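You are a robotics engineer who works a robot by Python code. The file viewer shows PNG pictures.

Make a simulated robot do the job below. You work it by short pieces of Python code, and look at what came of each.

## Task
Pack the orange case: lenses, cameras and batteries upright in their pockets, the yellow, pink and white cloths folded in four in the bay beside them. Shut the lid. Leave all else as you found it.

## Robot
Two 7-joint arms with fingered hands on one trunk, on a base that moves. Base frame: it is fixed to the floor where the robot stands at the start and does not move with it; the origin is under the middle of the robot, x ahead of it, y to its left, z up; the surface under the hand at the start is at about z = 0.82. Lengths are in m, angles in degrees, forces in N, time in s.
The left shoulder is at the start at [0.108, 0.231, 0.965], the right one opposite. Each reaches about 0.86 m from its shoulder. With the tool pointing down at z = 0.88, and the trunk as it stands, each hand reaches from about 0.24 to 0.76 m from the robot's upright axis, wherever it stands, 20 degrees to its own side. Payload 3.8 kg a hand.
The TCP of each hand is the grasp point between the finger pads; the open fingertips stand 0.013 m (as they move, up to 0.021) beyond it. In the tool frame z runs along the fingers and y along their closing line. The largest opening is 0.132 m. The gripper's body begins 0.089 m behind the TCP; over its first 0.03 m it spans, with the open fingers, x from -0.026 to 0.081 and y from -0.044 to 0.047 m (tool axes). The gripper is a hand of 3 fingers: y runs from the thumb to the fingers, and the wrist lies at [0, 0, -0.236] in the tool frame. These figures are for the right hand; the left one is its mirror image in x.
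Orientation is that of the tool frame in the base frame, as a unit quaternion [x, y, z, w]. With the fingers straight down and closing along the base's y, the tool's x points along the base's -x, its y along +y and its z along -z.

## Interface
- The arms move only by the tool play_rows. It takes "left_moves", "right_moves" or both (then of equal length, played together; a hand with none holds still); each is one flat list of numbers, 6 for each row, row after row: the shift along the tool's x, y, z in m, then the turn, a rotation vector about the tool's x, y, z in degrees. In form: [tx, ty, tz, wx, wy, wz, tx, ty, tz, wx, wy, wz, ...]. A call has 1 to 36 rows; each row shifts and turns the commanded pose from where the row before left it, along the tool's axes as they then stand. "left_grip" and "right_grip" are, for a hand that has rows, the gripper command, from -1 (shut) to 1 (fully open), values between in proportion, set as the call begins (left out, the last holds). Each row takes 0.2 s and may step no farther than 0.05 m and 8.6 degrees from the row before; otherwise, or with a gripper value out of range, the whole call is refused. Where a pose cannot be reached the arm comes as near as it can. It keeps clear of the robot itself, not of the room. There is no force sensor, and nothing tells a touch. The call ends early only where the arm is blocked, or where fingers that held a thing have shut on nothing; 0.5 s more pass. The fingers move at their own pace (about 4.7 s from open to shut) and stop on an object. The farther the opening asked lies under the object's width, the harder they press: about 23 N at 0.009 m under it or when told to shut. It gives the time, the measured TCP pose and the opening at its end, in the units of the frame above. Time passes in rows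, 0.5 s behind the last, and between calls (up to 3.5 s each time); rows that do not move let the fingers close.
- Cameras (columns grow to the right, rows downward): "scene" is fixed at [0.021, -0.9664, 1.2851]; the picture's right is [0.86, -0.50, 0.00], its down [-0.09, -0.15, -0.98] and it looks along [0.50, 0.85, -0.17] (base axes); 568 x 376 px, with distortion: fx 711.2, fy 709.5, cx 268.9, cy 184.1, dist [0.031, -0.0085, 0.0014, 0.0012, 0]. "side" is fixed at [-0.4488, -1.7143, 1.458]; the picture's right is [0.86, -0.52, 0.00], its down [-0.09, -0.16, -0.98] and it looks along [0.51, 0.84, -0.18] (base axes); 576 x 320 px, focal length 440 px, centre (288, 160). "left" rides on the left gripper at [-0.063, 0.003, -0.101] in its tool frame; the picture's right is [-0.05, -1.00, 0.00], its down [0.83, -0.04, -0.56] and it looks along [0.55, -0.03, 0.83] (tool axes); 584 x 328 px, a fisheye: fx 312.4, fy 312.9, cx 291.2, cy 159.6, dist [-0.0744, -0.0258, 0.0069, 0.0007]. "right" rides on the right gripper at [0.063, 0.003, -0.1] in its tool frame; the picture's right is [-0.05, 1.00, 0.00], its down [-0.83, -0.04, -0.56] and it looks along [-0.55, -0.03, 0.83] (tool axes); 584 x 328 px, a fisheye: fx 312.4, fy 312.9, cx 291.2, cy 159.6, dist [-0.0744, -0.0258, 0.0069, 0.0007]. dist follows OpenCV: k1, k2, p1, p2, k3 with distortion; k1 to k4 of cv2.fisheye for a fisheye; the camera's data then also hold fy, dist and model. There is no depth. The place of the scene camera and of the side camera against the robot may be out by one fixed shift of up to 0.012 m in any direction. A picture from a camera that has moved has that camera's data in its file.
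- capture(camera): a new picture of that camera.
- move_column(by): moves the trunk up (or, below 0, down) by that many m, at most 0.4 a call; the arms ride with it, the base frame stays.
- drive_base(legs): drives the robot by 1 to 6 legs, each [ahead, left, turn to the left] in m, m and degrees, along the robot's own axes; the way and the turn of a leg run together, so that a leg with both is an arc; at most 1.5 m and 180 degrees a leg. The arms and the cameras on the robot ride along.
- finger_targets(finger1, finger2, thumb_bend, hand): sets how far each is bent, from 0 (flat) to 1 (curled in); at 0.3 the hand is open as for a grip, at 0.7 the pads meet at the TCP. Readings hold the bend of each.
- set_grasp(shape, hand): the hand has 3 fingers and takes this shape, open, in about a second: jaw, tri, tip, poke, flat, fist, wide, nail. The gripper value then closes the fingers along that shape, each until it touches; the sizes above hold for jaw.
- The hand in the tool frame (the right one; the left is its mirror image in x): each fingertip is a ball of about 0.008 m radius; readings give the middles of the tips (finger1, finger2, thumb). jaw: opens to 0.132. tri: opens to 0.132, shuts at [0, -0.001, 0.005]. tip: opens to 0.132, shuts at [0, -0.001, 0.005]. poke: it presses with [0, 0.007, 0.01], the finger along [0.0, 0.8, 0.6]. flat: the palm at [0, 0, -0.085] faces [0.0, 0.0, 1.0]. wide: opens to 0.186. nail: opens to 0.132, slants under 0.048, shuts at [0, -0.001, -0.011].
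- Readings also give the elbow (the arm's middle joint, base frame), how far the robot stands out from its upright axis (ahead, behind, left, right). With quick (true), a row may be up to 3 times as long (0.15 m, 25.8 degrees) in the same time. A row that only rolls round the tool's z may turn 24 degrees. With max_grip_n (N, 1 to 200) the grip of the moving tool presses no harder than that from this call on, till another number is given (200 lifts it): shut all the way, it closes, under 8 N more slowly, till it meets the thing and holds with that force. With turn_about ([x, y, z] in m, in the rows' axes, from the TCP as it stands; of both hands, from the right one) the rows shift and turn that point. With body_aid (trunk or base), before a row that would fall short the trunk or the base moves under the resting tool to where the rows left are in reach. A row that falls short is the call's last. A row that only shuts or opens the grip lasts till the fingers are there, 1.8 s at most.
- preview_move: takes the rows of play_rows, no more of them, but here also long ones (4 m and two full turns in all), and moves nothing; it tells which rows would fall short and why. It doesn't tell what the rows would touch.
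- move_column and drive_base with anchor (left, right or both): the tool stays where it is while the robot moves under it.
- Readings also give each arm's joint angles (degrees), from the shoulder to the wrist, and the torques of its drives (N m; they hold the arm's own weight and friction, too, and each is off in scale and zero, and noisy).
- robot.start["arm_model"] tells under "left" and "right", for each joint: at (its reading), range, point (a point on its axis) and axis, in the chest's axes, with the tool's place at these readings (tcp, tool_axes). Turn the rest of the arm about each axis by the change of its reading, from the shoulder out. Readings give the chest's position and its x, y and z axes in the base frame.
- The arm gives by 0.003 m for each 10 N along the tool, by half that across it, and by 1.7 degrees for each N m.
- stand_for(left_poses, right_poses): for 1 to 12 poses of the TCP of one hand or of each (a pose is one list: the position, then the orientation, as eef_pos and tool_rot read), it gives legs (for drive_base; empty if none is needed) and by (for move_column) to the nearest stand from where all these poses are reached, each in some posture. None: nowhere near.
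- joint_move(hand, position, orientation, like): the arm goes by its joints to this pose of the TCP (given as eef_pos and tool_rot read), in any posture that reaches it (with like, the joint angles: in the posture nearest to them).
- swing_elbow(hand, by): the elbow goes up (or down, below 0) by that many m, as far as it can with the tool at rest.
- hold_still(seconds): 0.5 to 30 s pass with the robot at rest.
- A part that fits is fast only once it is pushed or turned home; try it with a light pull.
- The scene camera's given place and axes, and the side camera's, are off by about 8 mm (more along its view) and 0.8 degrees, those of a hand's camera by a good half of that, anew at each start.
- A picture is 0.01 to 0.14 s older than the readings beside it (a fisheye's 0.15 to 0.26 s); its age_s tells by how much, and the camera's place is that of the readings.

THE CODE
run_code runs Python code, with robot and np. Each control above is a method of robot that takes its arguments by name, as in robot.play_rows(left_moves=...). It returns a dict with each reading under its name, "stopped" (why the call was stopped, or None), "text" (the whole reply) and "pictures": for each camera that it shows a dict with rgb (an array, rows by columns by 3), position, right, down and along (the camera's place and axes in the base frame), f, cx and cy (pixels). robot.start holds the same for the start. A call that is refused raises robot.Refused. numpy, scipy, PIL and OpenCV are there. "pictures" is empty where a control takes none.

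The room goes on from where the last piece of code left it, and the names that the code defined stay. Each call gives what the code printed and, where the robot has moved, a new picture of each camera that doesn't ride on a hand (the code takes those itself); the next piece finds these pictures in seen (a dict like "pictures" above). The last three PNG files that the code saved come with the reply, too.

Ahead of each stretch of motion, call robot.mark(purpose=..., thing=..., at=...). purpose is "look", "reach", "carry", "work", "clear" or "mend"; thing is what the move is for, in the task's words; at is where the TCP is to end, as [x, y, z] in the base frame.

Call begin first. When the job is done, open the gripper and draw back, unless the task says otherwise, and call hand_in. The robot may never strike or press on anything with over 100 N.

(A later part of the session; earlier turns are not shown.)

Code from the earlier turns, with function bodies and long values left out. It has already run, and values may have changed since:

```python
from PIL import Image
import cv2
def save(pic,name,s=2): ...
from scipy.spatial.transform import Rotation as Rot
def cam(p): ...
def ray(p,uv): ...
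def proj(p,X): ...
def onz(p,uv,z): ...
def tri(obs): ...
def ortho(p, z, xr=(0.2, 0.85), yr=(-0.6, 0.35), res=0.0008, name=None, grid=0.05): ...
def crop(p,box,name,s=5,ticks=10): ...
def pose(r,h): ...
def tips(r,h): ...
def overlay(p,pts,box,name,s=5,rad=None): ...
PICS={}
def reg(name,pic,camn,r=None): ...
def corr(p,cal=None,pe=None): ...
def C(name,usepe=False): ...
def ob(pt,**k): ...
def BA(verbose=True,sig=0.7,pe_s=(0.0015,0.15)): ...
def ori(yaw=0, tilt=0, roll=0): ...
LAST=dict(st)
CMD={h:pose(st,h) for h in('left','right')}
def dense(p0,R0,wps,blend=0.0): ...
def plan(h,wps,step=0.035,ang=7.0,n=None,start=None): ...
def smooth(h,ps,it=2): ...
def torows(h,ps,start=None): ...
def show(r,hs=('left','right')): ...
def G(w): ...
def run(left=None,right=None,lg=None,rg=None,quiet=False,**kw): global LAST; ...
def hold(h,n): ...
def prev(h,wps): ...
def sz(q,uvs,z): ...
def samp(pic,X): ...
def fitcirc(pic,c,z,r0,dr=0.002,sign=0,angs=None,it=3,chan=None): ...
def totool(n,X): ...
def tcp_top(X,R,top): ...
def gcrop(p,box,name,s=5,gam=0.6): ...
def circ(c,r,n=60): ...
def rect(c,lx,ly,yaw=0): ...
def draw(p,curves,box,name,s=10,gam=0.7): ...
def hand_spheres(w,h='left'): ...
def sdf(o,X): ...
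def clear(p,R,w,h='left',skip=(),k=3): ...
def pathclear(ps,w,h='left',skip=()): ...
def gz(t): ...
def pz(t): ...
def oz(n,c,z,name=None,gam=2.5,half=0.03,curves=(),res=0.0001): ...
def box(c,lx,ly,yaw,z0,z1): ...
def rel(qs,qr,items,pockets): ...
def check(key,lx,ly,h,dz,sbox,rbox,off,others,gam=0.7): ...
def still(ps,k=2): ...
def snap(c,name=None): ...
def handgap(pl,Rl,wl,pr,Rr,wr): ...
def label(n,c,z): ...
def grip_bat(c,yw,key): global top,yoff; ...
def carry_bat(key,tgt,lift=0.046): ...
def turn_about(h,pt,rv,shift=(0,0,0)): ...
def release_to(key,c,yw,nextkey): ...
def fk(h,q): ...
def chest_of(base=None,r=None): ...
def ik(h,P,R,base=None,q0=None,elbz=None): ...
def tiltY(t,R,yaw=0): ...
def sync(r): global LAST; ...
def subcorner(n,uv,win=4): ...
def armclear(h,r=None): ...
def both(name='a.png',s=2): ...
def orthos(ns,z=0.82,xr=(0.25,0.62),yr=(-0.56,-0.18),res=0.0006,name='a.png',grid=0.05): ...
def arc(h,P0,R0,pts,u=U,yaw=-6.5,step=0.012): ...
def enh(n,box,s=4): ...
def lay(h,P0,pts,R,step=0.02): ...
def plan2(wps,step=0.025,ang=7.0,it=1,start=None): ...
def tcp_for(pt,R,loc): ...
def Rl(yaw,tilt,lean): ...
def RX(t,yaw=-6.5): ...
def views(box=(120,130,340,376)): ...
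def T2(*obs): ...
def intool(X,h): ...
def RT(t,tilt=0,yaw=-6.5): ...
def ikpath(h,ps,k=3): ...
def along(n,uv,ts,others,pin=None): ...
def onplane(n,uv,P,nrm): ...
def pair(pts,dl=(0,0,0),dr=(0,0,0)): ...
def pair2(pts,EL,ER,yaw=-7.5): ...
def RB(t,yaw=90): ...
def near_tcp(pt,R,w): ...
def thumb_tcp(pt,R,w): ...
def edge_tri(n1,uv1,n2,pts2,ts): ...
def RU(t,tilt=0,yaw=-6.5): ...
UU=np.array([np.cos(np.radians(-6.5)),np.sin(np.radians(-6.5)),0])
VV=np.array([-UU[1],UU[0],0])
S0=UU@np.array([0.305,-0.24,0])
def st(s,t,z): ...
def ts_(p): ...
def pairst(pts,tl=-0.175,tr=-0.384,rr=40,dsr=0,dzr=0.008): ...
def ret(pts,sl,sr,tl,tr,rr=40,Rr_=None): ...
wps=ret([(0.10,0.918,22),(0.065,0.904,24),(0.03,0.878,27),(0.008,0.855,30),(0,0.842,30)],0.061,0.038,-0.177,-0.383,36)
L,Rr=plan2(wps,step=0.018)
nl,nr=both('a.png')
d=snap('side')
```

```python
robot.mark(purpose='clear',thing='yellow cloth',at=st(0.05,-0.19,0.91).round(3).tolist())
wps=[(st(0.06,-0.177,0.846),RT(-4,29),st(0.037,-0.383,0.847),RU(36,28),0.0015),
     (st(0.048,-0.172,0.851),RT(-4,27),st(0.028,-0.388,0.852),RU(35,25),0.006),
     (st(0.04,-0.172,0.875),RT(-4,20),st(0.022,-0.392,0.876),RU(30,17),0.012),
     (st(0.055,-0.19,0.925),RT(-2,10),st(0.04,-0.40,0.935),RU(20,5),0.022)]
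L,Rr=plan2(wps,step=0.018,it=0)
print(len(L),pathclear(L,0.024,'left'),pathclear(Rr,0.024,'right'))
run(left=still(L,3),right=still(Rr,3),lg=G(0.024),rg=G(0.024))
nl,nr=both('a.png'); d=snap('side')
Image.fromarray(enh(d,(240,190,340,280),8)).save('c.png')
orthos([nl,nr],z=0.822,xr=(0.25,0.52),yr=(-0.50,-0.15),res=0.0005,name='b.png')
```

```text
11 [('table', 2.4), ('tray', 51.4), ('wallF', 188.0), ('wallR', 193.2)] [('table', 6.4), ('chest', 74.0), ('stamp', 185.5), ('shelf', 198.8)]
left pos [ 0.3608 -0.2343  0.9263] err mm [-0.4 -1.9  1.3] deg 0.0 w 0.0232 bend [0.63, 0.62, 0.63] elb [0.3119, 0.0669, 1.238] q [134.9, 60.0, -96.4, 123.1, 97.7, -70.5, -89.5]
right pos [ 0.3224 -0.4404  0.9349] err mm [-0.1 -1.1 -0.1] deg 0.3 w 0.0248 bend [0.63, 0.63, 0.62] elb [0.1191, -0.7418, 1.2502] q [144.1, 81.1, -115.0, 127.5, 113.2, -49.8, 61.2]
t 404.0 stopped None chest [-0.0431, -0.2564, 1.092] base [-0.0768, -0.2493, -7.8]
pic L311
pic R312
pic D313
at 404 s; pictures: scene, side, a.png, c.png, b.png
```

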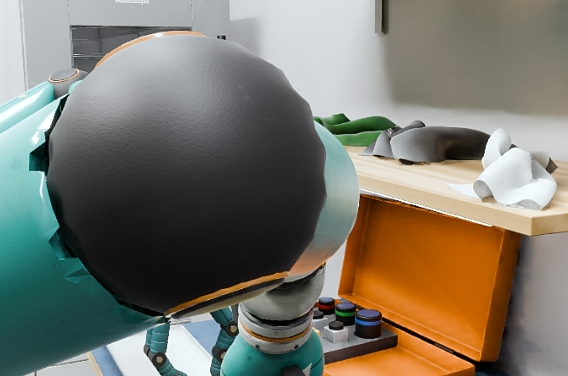

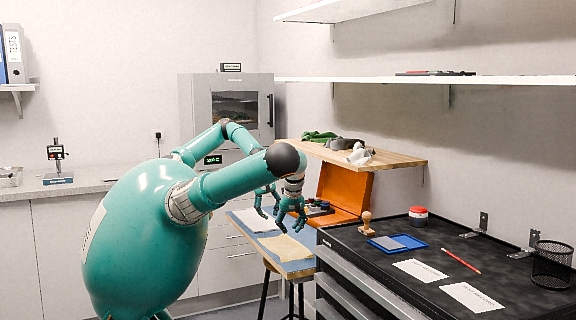

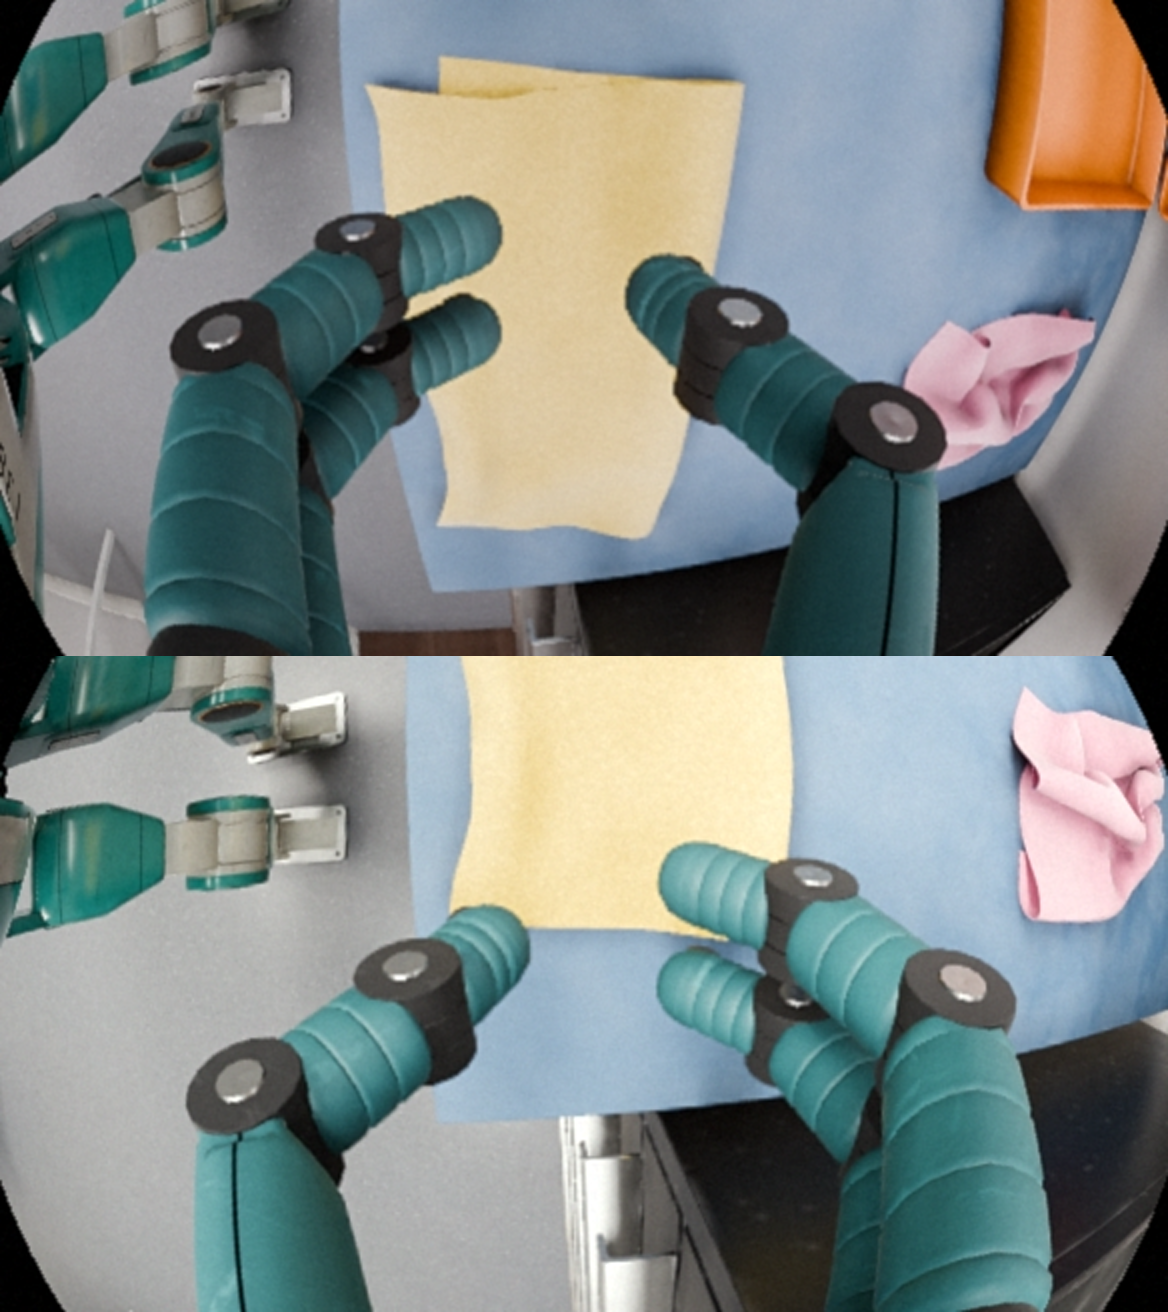

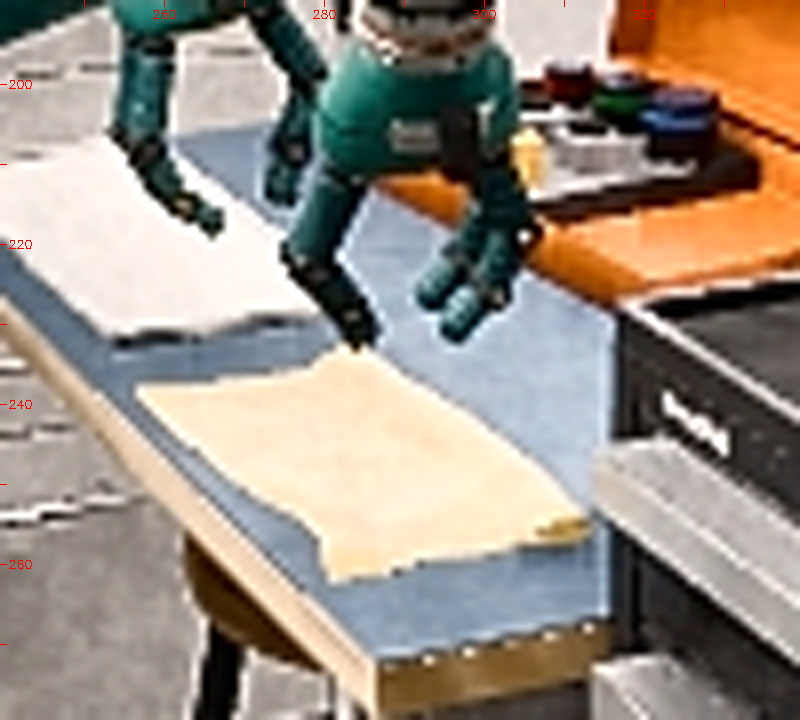

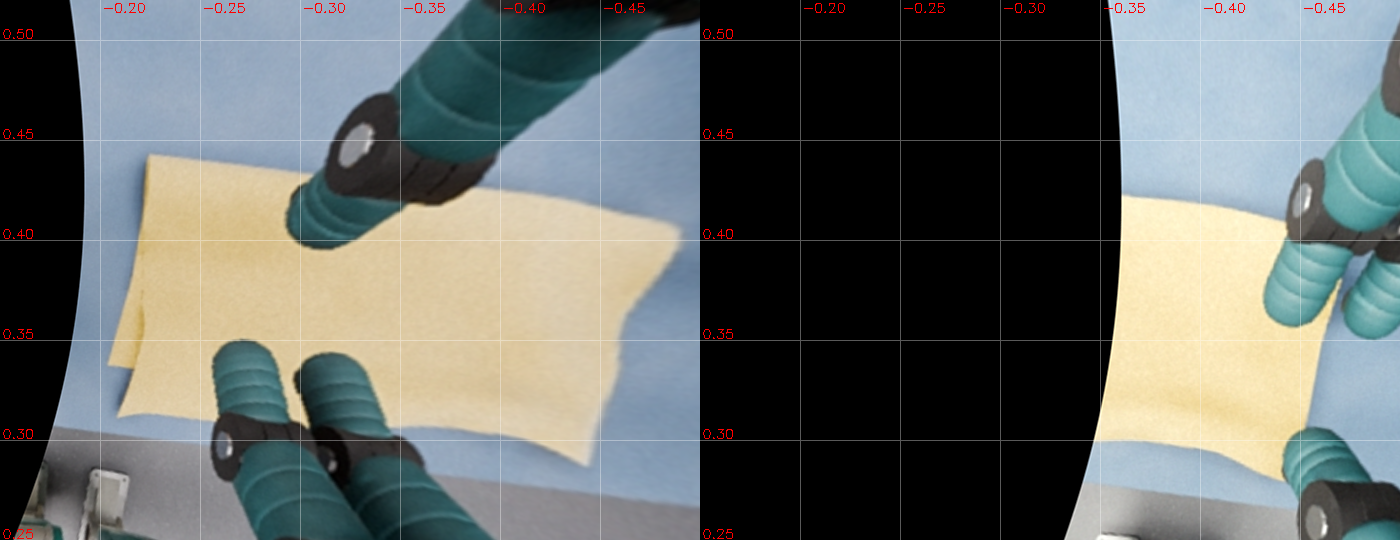

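```python
for nm,uv,z in [('topL',(183,42),0.823),('lowL',(220,29),0.82),('creaseL',(372,42),0.828),('topR',(219,263),0.822),('creaseR',(323,269),0.83)]:
    print(nm,ts_(onz(C('L311'),[uv],z)[0]))
c0=(0.066,-0.287); c1_=(0.088,-0.275)
zp=0.8312
def RV(yaw,lean=0.5): return Rl(yaw,0,lean)
print(RV(173.5).apply([0,1,0]).round(3),RV(173.5,2).apply([0,1,0]).round(3))
app=smooth('left',plan('left',[(st(0.062,-0.26,0.90),RV(140),0.02),(st(*c0,0.86),RV(173.5),0.02)],ang=7.5))
dn=plan('left',[(st(*c0,0.838),RV(173.5),0.011),(st(*c0,zp),RV(173.5),0.0035)],start=app[-1])
rot=[]
for i in range(1,17):
    k=i/16; rot.append((st(c0[0]+(c1_[0]-c0[0])*k+0.03*np.sin(np.pi*min(1,k*1.0)),c0[1]+(c1_[1]-c0[1])*k,zp),RV(173.5-90*k)))
print(len(app),len(dn),ikpath('left',app+dn+rot,6))
Rw=RX(25,-6.5)
Rr=smooth('right',plan('right',[((0.35,-0.48,0.97),tiltY(3,Rot.from_euler('x',20,degrees=True)*ori(-5),-6.5)),((0.385,-0.50,0.985),Rw)],ang=8))
print(len(Rr),pathclear(Rr,0.06,'right'),ikpath('right',Rr,6))
for tl in (20,30,40):
    P=st(-0.012,-0.275,0.824);Rq=tiltY(tl,ori(83.5),-6.5)
    print(tl,robot.preview_move(left_moves=torows('left',[(st(0,-0.275,0.9),Rq),(P,Rq)]))['text'][:200],ik('left',P,Rq))
```

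```text
topL [ 0.0037 -0.1716  0.823 ]
lowL [ 0.0287 -0.1654  0.82  ]
creaseL [ 0.1328 -0.1716  0.828 ]
topR [ 0.0062 -0.4092  0.822 ]
creaseR [ 0.1253 -0.4307  0.83  ]
[-0.113 -0.994 -0.009] [-0.113 -0.993 -0.035]
13 4 [(5, [135, 47, -99, 109, 107, -71, -51], 0.0, [0.33, -0.003, 1.234]), (11, [134, 38, -104, 101, 110, -66, -12], 0.0, [0.336, -0.052, 1.22]), (17, [131, 35, -106, 98, 107, -63, -11], 0.0, [0.343, -0.064, 1.198]), (23, [128, 36, -103, 92, 106, -66, -50], 0.0, [0.348, -0.058, 1.181]), (29, [126, 37, -100, 94, 103, -68, -83], 0.0, [0.35, -0.048, 1.173]), (32, [125, 38, -99, 97, 102, -68, -97], 0.0, [0.351, -0.042, 1.173])]
23 [('chest', 23.2), ('stamp', 72.3), ('table', 103.4), ('shelf', 111.1)] [(5, [139, 84, -108, 121, 119, -57, 8], 0.0, [0.114, -0.753, 1.236]), (11, [135, 84, -101, 115, 122, -65, -42], 0.0, [0.117, -0.756, 1.228]), (17, [129, 85, -94, 110, 124, -67, -94], 0.0, [0.116, -0.762, 1.213]), (22, [124, 84, -88, 104, 126, -71, -138], 0.0, [0.123, -0.763, 1.201])]
20 every row is in reach
left fingertips at the last pose, as now bent (base frame): [[0.268, -0.297, 0.814], [0.266, -0.32, 0.814], [0.305, -0.313, 0.829]] (array([127.,  33., -99., 128.,  71., -76., -52.]), 0.0, array([ 0.347, -0.072,  1.177]))
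30 every row is in reach
left fingertips at the last pose, as now bent (base frame): [[0.271, -0.297, 0.811], [0.268, -0.321, 0.811], [0.304, -0.313, 0.832]] (array([ 126.,   28., -100.,  132.,   61.,  -85.,  -42.]), 0.0, array([ 0.346, -0.096,  1.162]))
40 left hand would fall short: row 2 (row 2: the arm would meet the robot's body; short by 0.012 m and 0.0 degrees; the last pose is in reach with the trunk moved by -0.05 m; with body_aid the robot look (array([ 126.,   22., -104.,  134.,   54.,  -94.,  -33.]), 0.0, array([ 0.338, -0.131,  1.153]))
at 404 s; pictures: scene, side
```

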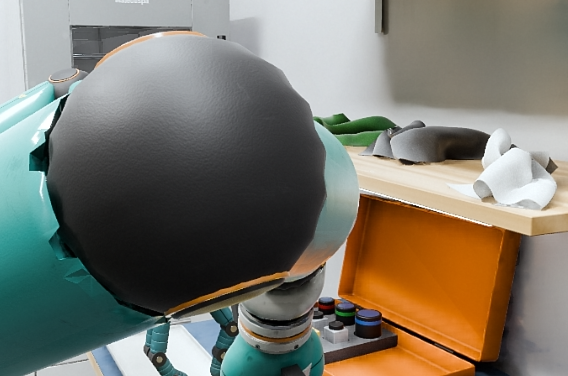

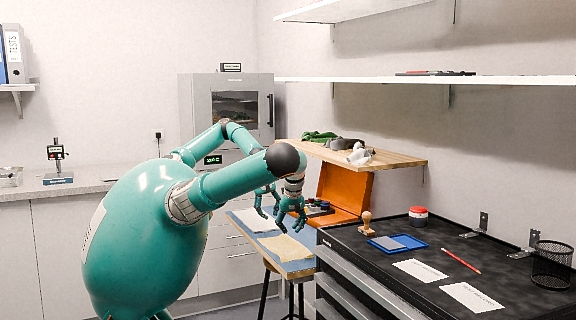

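```python
def RV(yaw,lean=0.0): return Rl(yaw,0,lean)
c0=(0.062,-0.289); c1_=(0.09,-0.275); zp=0.8315
app=smooth('left',plan('left',[(st(0.06,-0.25,0.905),RV(130),0.02),(st(*c0,0.862),RV(173.5),0.02)],ang=7.0))
dn=plan('left',[(st(*c0,0.839),RV(173.5),0.008),(st(*c0,zp),RV(173.5),0.004)],start=app[-1])
rot=[(st(c0[0]+(c1_[0]-c0[0])*k+0.03*np.sin(np.pi*k),c0[1]+(c1_[1]-c0[1])*k,zp),RV(173.5-90*k)) for k in np.linspace(0,1,17)[1:]]
L=app+dn+[dn[-1]]
Rr=smooth('right',plan('right',[((0.335,-0.49,0.975),tiltY(3,Rot.from_euler('x',20,degrees=True)*ori(-5),-6.5)),((0.37,-0.50,0.99),Rw)],ang=8.3))
print(len(L),len(Rr),pathclear(Rr,0.024,'right'))
N=max(len(L),len(Rr)); LL=L+rot; 
print(min(handgap(*LL[i],min(0.115,0.024+0.0056*i),*Rr[min(i,len(Rr)-1)],0.024) for i in range(len(LL))))
robot.mark(purpose='reach',thing='yellow cloth',at=st(*c0,zp).round(3).tolist())
run(left=L,right=Rr[:len(L)],lg=G(0.115))
print(tips(LAST,'left'))
robot.mark(purpose='work',thing='yellow cloth',at=st(*c1_,zp).round(3).tolist())
run(left=still(rot,2),right=Rr[len(L):] or None)
print(tips(LAST,'left'))
nl,nr=both('a.png'); d=snap('side')
Image.fromarray(enh(d,(240,190,340,280),8)).save('c.png')
orthos([nl,nr],z=0.821,xr=(0.22,0.55),yr=(-0.46,-0.16),res=0.0005,name='b.png')
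```

```text
20 22 [('chest', 30.3), ('stamp', 85.5), ('table', 106.3), ('shelf', 125.1)]
0.07591611473418898
left pos [ 0.3563 -0.3327  0.8325] err mm [-0.7 -1.2  1. ] deg 0.2 w 0.1143 bend [0.35, 0.35, 0.35] elb [0.34, -0.067, 1.205] q [132.4, 34.8, -106.7, 100.2, 107.4, -61.1, -4.1]
right pos [ 0.3635 -0.4992  0.9877] err mm [-0.1 -1.   0.4] deg 0.4 w 0.0248 bend [0.63, 0.63, 0.62] elb [0.1051, -0.7681, 1.2111] q [127.7, 86.9, -92.1, 110.3, 125.2, -68.7, -120.3]
t 408.4 stopped None chest [-0.0433, -0.2564, 1.0926] base [-0.0767, -0.2493, -7.8]
[[ 0.3373 -0.3953  0.8278]
 [ 0.3615 -0.3987  0.8274]
 [ 0.3632 -0.2659  0.8284]]
left pos [ 0.3858 -0.3225  0.8328] err mm [-0.6 -1.7  1.3] deg 0.1 w 0.1143 bend [0.35, 0.35, 0.35] elb [0.35, -0.0441, 1.1719] q [124.8, 37.7, -98.8, 96.2, 102.3, -68.6, -97.9]
right pos [ 0.3698 -0.5009  0.9902] err mm [-0.2 -0.9  0.2] deg 0.5 w 0.0248 bend [0.63, 0.63, 0.62] elb [0.1111, -0.768, 1.206] q [124.9, 86.1, -89.0, 108.0, 125.7, -70.3, -137.3]
t 412.1 stopped None chest [-0.0437, -0.2562, 1.0933] base [-0.0768, -0.2493, -7.8]
[[ 0.3232 -0.3034  0.8282]
 [ 0.3198 -0.3276  0.8278]
 [ 0.4525 -0.3296  0.8286]]
pic L314
pic R315
pic D316
at 412 s; pictures: scene, side, a.png, c.png, b.png
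```

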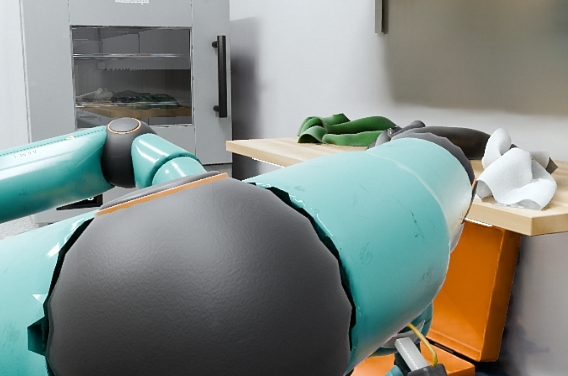

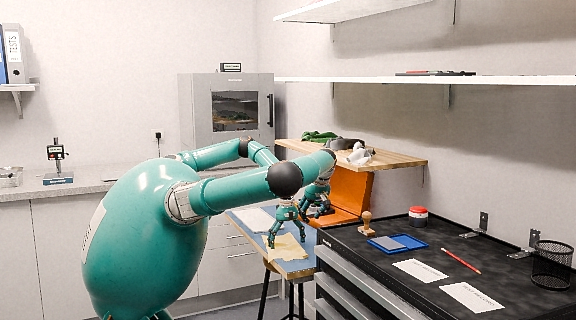

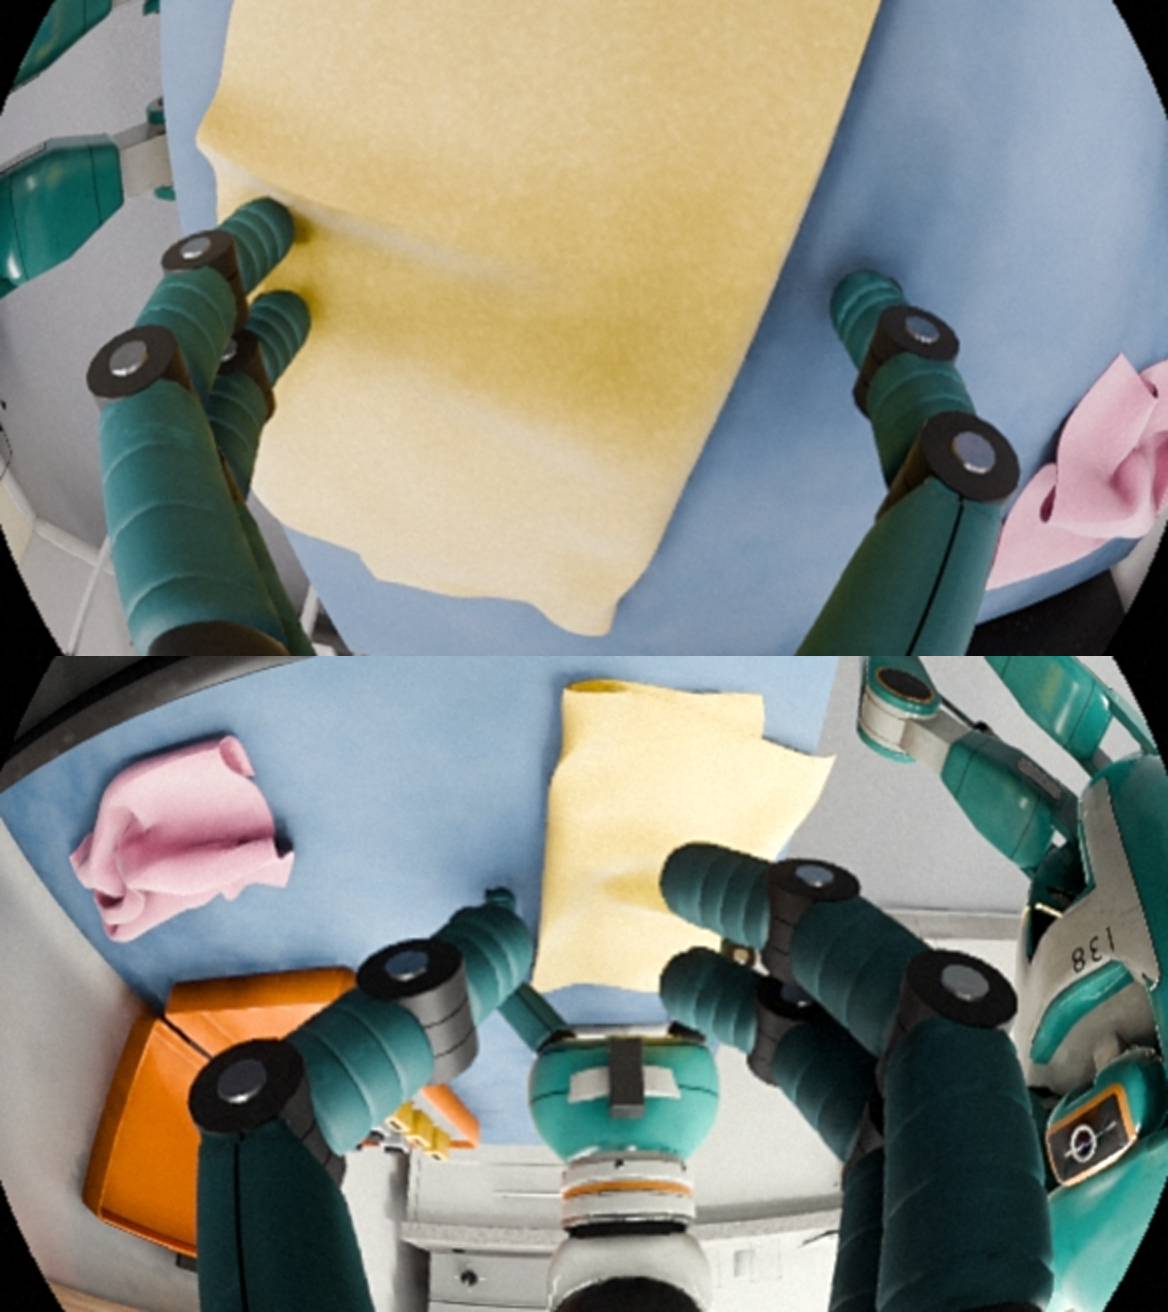

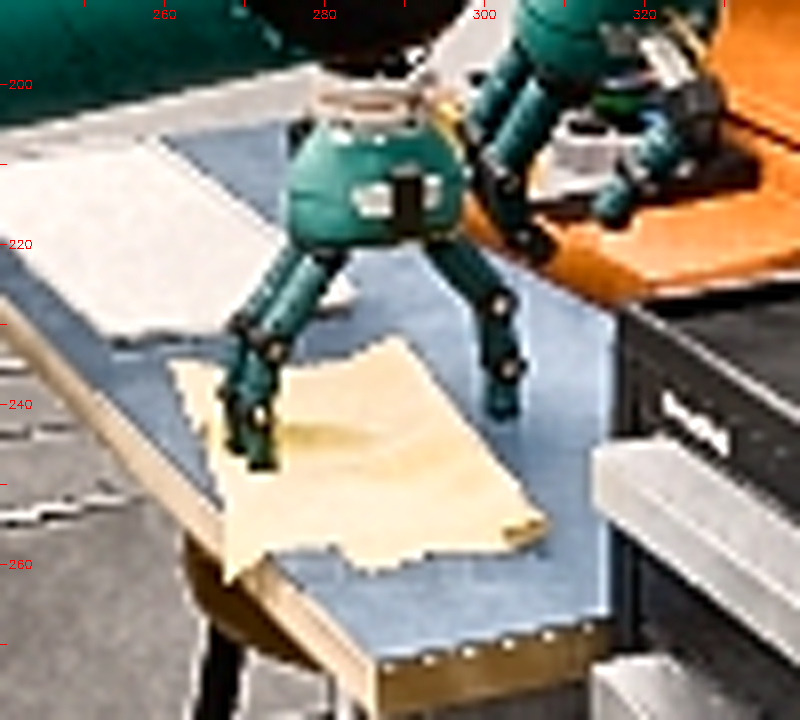

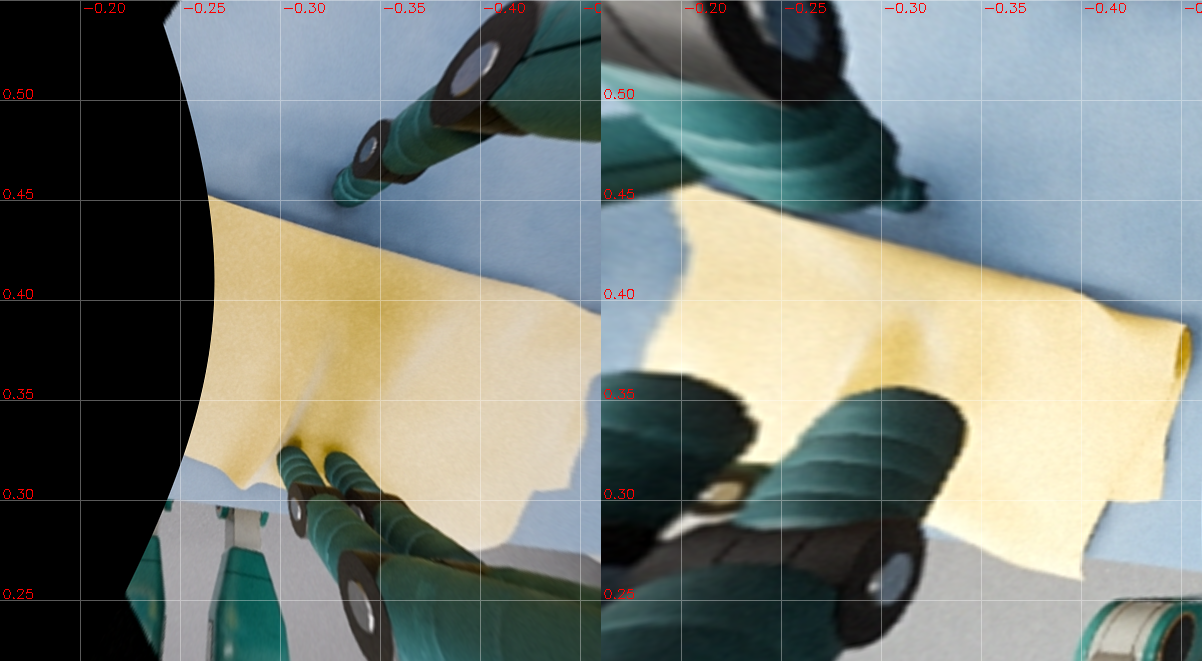

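```python
tp=tips(LAST,'left'); loc=np.array([0,0.0652,0.005])
p0,R0=CMD['left']; f0=p0+R0.apply(loc); print(f0)
def fing(ds,dt,dyaw,dz=0,lean=0):
    Rn=RV(83.5+dyaw,lean); return (f0+UU*ds+VV*dt+[0,0,dz]-Rn.apply(loc),Rn)
ps=[fing(0.014*k,-0.034*k,10*k,-0.0004) for k in np.linspace(0,1,7)]
robot.mark(purpose='mend',thing='yellow cloth',at=ps[-1][0].round(3).tolist())
run(left=still(ps,2))
print(tips(LAST,'left'))
nl,nr=both('a.png'); d=snap('side')
Image.fromarray(enh(d,(240,190,340,280),8)).save('c.png')
orthos([nl,nr],z=0.821,xr=(0.22,0.55),yr=(-0.46,-0.16),res=0.0005,name='b.png')
```

```text
[ 0.3216 -0.3134  0.8265]
left pos [ 0.3966 -0.346   0.8323] err mm [-0.1 -1.2  1.2] deg 0.2 w 0.1145 bend [0.35, 0.35, 0.35] elb [0.35, -0.0671, 1.1661] q [124.7, 33.5, -98.3, 89.7, 103.6, -69.5, -90.1]
t 414.0 stopped None chest [-0.0436, -0.2561, 1.0933] base [-0.0768, -0.2493, -7.8]
[[ 0.3316 -0.3383  0.8277]
 [ 0.3314 -0.3626  0.8269]
 [ 0.4635 -0.3411  0.8281]]
pic L317
pic R318
pic D319
at 414 s; pictures: scene, side, a.png, c.png, b.png
```

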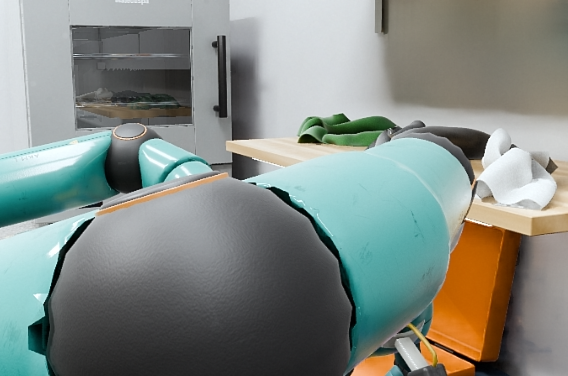

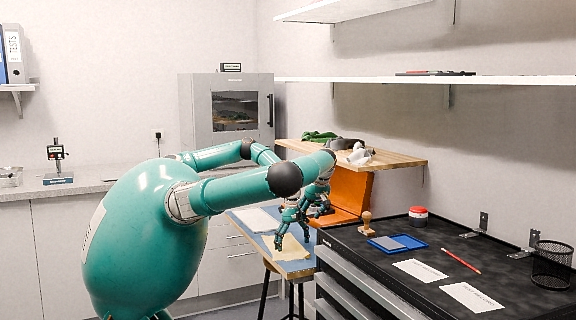

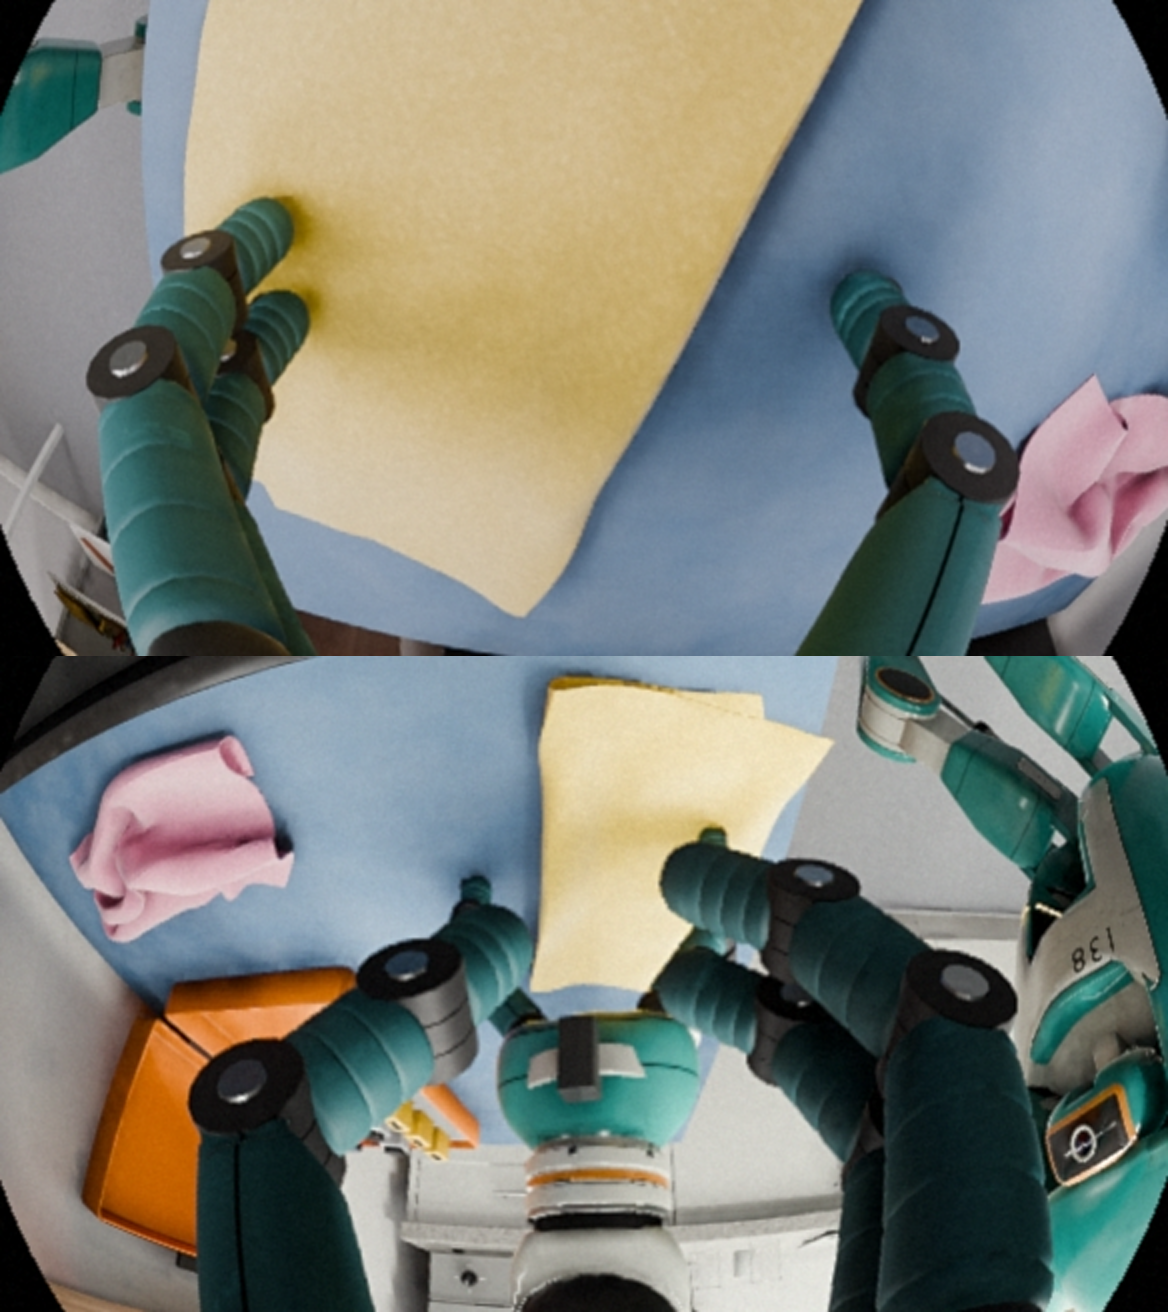

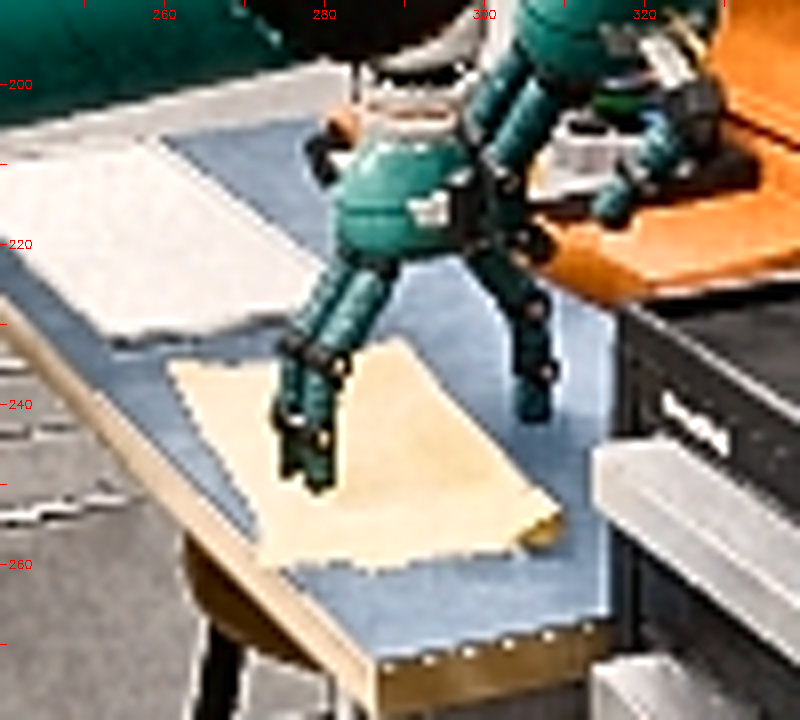

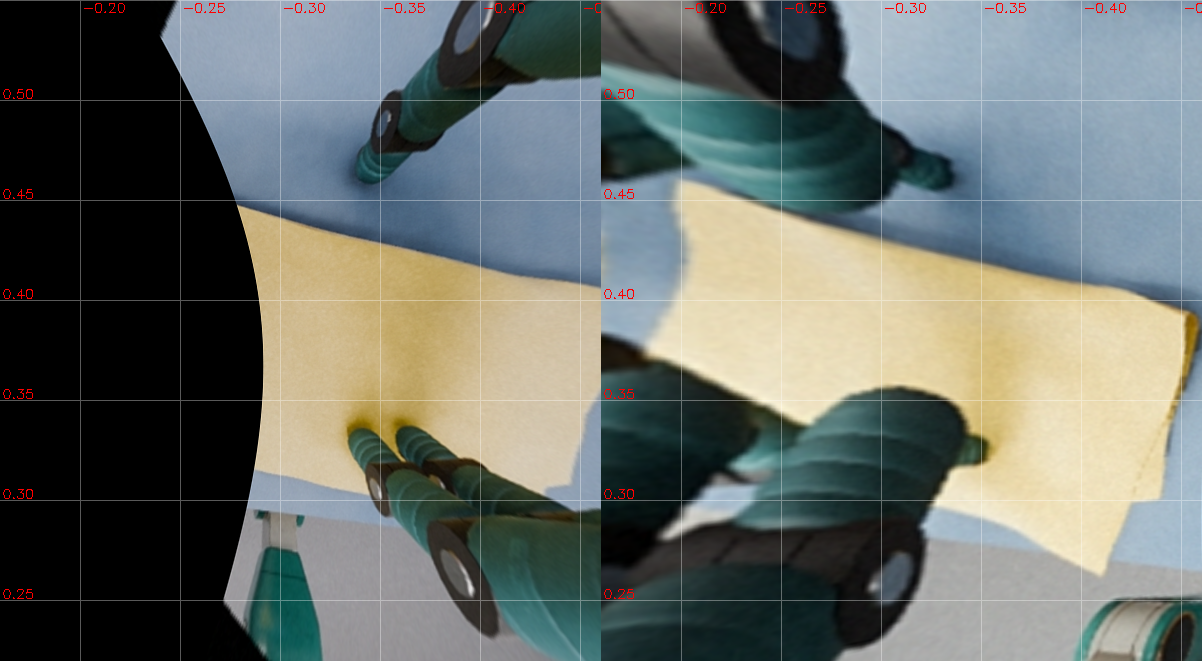

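```python
Image.fromarray(enh('R318',(330,0,440,90),9)).save('a.png')
ct=T2(('R318',(416.5,43.5)),('D319',(272,260.5))); print(ts_(ct))
for z in (0.812,0.818,0.824): print(ts_(onz(C('R318'),[(416.5,43.5)],z)[0]))
print('lower corner',ts_(onz(C('R318'),[(381,19.5)],0.82)[0]))
print('table edge',[ts_(x) for x in onz(C('R318'),[(418,5),(414,30),(398,90)],0.818)])
print('left top corner',ts_(onz(C('D319'),[(260.3,234.8)],0.822)[0]), 'ref low',ts_(onz(C('D307'),[(260.6,237.8)],0.82)[0]))
print('crease before release',ts_(onz(C('L308'),[(396,118)],0.828)[0]))
print(ts_(onz(C('D319'),[(285.5,260.8)],0.82)[0]))
```

```text
[ 0.2649 -0.4123  0.8189] [0.0049, 0.0049]
[-0.0204 -0.3797  0.8189]
[-0.0281 -0.3694  0.812 ]
[-0.0251 -0.374   0.818 ]
[-0.022  -0.3785  0.824 ]
lower corner [ 0.0172 -0.4013  0.82  ]
table edge [array([-0.017 , -0.4209,  0.818 ]), array([-0.0187, -0.3908,  0.818 ]), array([-0.0187, -0.3043,  0.818 ])]
left top corner [ 0.0325 -0.1373  0.822 ] ref low [ 0.0231 -0.165   0.82  ]
crease before release [ 0.1449 -0.1936  0.828 ]
[ 0.0207 -0.4142  0.82  ]
at 414 s; pictures: a.png
```

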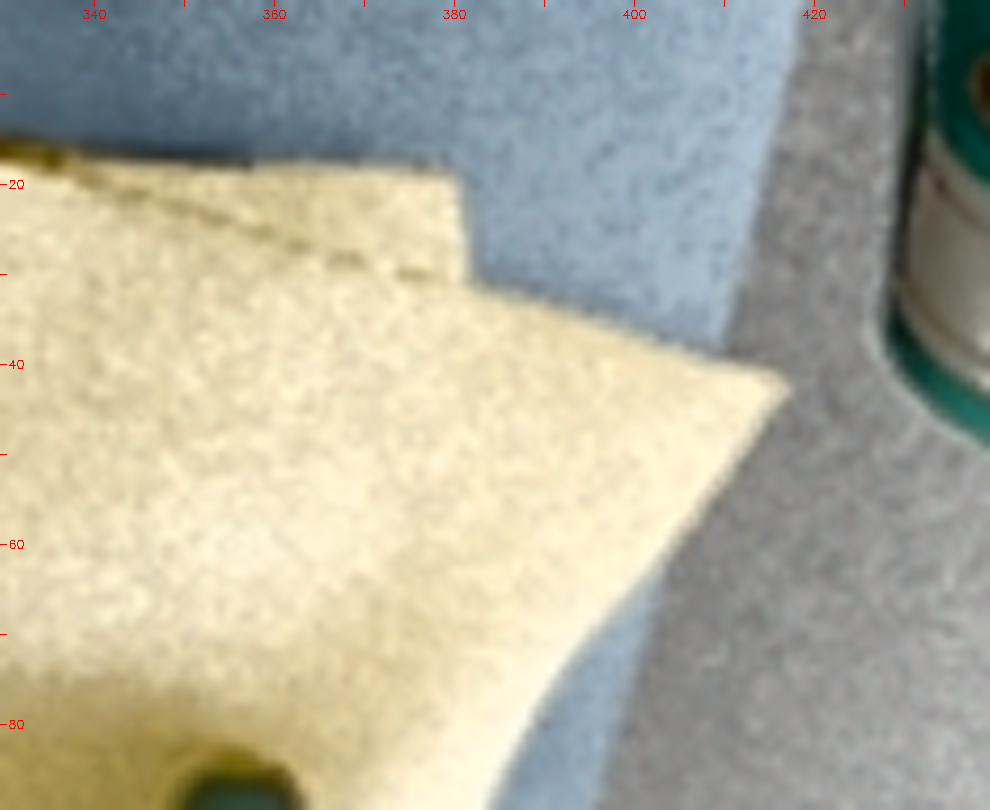

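```python
def blue_edge(n,tr=(-0.46,-0.16),z=0.818):
    p=C(n); im=PICS[n]['rgb'].astype(float); out=[]
    for t in np.arange(tr[0],tr[1],0.02):
        ss=np.arange(-0.05,0.012,0.0005); X=np.array([st(s_,t,z) for s_ in ss]); uv=np.array(proj(p,X)).reshape(-1,2)
        if (uv[:,0]<2).any() or (uv[:,0]>581).any() or (uv[:,1]<2).any() or (uv[:,1]>325).any(): continue
        c=np.array([cv2.getRectSubPix(im.astype(np.float32),(1,1),tuple(map(float,q)))[0,0] for q in uv])
        b=(c[:,2]-c[:,0])/(c.sum(1)/3+1); g=np.convolve(b,[1,1,1,1,0,-1,-1,-1,-1],'same'); g[:5]=0;g[-5:]=0
        i=g.argmax()
        if g[i]>0.5 and b[:max(1,i-6)].mean()<0.15 and c[:max(1,i-6),1].mean()<1.15*c[:max(1,i-6),0].mean(): out.append((round(t,2),round(ss[i],4)))
    return out
for n in ['L301','L305','L311','L314','L317','R302','R306','R312','R315','R318']:
    print(n,ts_(C(n)['position']),[(float(a),float(b)) for a,b in blue_edge(n)])
```

```text
L301 [ 0.0308 -0.0993  1.2038] [(-0.38, -0.017), (-0.36, -0.013), (-0.34, -0.0075)]
L305 [ 0.1525 -0.103   1.016 ] [(-0.42, -0.0405), (-0.4, -0.0225), (-0.38, -0.0065)]
L311 [ 0.0386 -0.1242  1.0251] [(-0.32, -0.0475), (-0.2, -0.007), (-0.18, -0.0065), (-0.16, -0.0065)]
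L314 [ 0.091  -0.2127  0.9354] [(-0.46, -0.0135), (-0.44, -0.011), (-0.3, 0.0085), (-0.28, 0.009), (-0.24, -0.0095), (-0.22, -0.0065)]
L317 [ 0.0931 -0.2358  0.9349] [(-0.36, 0.001), (-0.34, -0.016), (-0.32, 0.0075)]
R302 [ 0.0319 -0.407   1.2223] [(-0.34, 0.008), (-0.32, 0.0075), (-0.28, -0.0115)]
R306 [ 0.1479 -0.3989  1.041 ] [(-0.32, -0.0415)]
R312 [ 0.0318 -0.377   1.047 ] [(-0.42, -0.004), (-0.4, -0.0165), (-0.38, -0.0165), (-0.36, -0.0165), (-0.34, -0.016), (-0.32, -0.0155)]
R315 [ 0.0943 -0.5513  1.0537] [(-0.42, -0.038), (-0.38, -0.0445), (-0.28, -0.013), (-0.26, -0.0085), (-0.24, -0.015), (-0.18, 0.0075), (-0.16, -0.013)]
R318 [ 0.0944 -0.5511  1.0536] [(-0.42, -0.038), (-0.38, -0.0435), (-0.28, -0.015), (-0.26, -0.008), (-0.24, -0.0155), (-0.18, 0.006), (-0.16, -0.012)]
at 414 s; pictures: none, as the robot has not moved
```

```python
def orthost(ns,z=0.818,sr=(-0.06,0.24),tr=(-0.52,-0.12),res=0.0007,name='a.png',grid=0.02,vert=False):
    outs=[]
    for n in ns:
        p=C(n); S_=np.arange(sr[1],sr[0],-res); T_=np.arange(tr[1],tr[0],-res)
        TT,SS=np.meshgrid(T_,S_); X=(SS[...,None]+S0)*UU+TT[...,None]*VV+np.array([0,0,z])
        Xf=X.reshape(-1,3); uv=np.array(proj(p,Xf)).reshape(X.shape[0],X.shape[1],2).astype(np.float32)
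        front=((Xf-np.array(p['position']))@np.array(p['along'])>0.01).reshape(X.shape[:2]); uv[~front]=-10
        im=cv2.remap(PICS[n]['rgb'].astype(np.uint8),uv[...,0],uv[...,1],cv2.INTER_CUBIC)
        ov=im.copy()
        for s_ in np.arange(np.ceil(sr[0]/grid)*grid,sr[1],grid):
            r_=int((sr[1]-s_)/res); cv2.line(ov,(0,r_),(im.shape[1],r_),(255,255,255),1); cv2.putText(im,'%.2f'%s_,(2,r_-2),0,0.38,(255,0,0),1);cv2.putText(ov,'%.2f'%s_,(2,r_-2),0,0.38,(255,0,0),1)
        for i,t in enumerate(np.arange(np.ceil(tr[0]/grid)*grid,tr[1],grid)):
            c_=int((tr[1]-t)/res); cv2.line(ov,(c_,0),(c_,im.shape[0]),(255,255,255),1)
            if i%2==0 or grid/res>45:
                for q in (im,ov): cv2.putText(q,'%.2f'%t,(c_+1,11),0,0.38,(255,0,0),1)
        outs.append(cv2.addWeighted(im,0.75,ov,0.25,0))
    Image.fromarray(np.vstack(outs) if vert else np.hstack(outs)).save(name)
orthost(['L311','R312','R318','L305','R306','R302'],sr=(-0.05,0.04),tr=(-0.52,-0.10),res=0.0004,vert=True,name='a.png')
orthost(['R312','L311'],z=0.962,sr=(-0.05,0.2),tr=(-0.62,-0.42),res=0.0004,name='b.png')
```

```text
at 414 s; pictures: a.png, b.png
```

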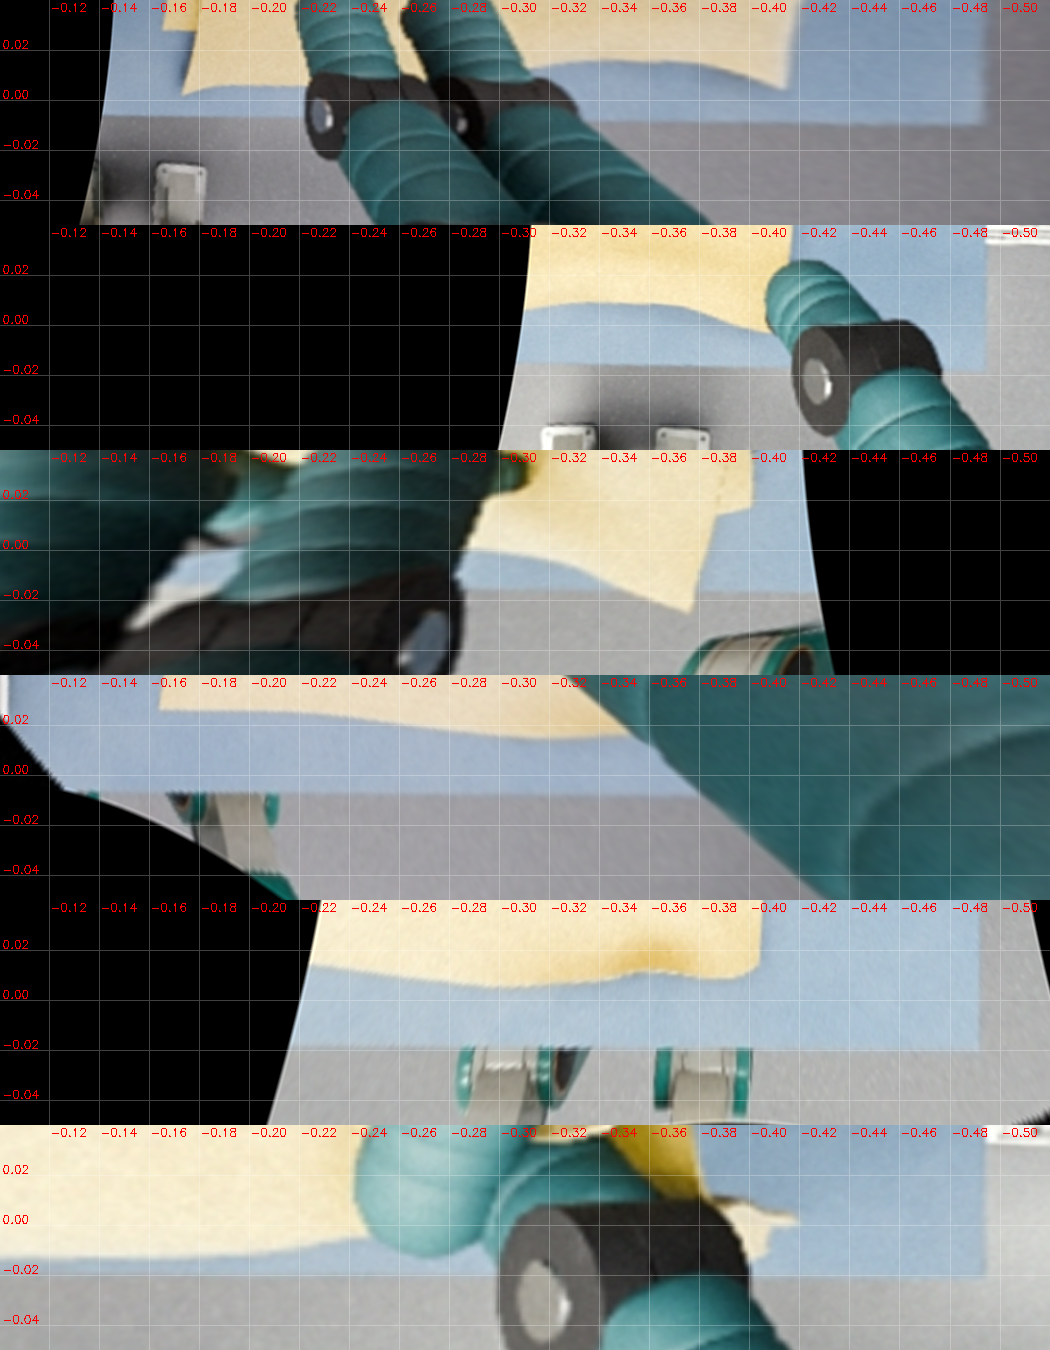

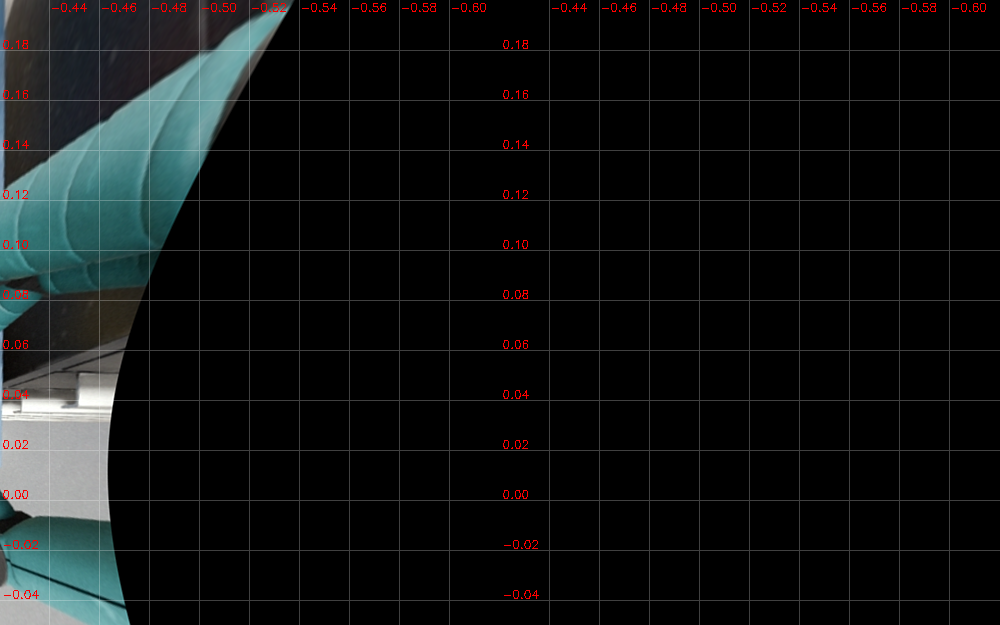

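```python
robot.mark(purpose='mend',thing='yellow cloth corner',at=st(-0.005,-0.365,0.87).round(3).tolist())
RE=tiltY(30,ori(90+8),8)
p0,R0=CMD['left']
ps=smooth('left',plan('left',[(p0+[0,0,0.02],R0,0.012),(st(0.075,-0.345,0.885),tiltY(24,ori(97),7),0.014)],ang=5))
print(len(ps),pathclear(ps,0.1,'left'),handgap(*ps[-1],0.08,*CMD['right'],0.024))
run(left=ps,lg=G(0.034),quiet=True)
r=robot.drive_base(legs=[[-0.07,0,0]]); print(r['stopped']); sync(r); show(r)
nl,nr=both('a.png')
orthost([nl,nr],z=0.82,sr=(-0.05,0.15),tr=(-0.46,-0.26),res=0.0004,name='b.png')
```

```text
7 [('table', 9.9), ('chest', 118.5), ('shelf', 128.6), ('wallF', 138.0)] 0.03195129935921984
None
left pos [ 0.2943 -0.3805  0.8863] err mm [0. 0. 0.] deg 0.0 w 0.034 bend [0.6, 0.6, 0.6] elb [0.243, -0.128, 1.235] q [140.3, 23.4, -102.3, 101.5, 89.3, -72.2, -58.5]
right pos [ 0.3003 -0.4914  0.9909] err mm [0. 0. 0.] deg 0.0 w 0.0248 bend [0.63, 0.63, 0.62] elb [0.042, -0.7588, 1.2052] q [125.0, 86.1, -88.9, 108.0, 125.8, -70.5, -137.3]
t 417.2 stopped None chest [-0.1129, -0.2467, 1.0925] base [-0.1492, -0.2435, -7.7]
pic L320
pic R321
at 417 s; pictures: scene, side, a.png, b.png
```

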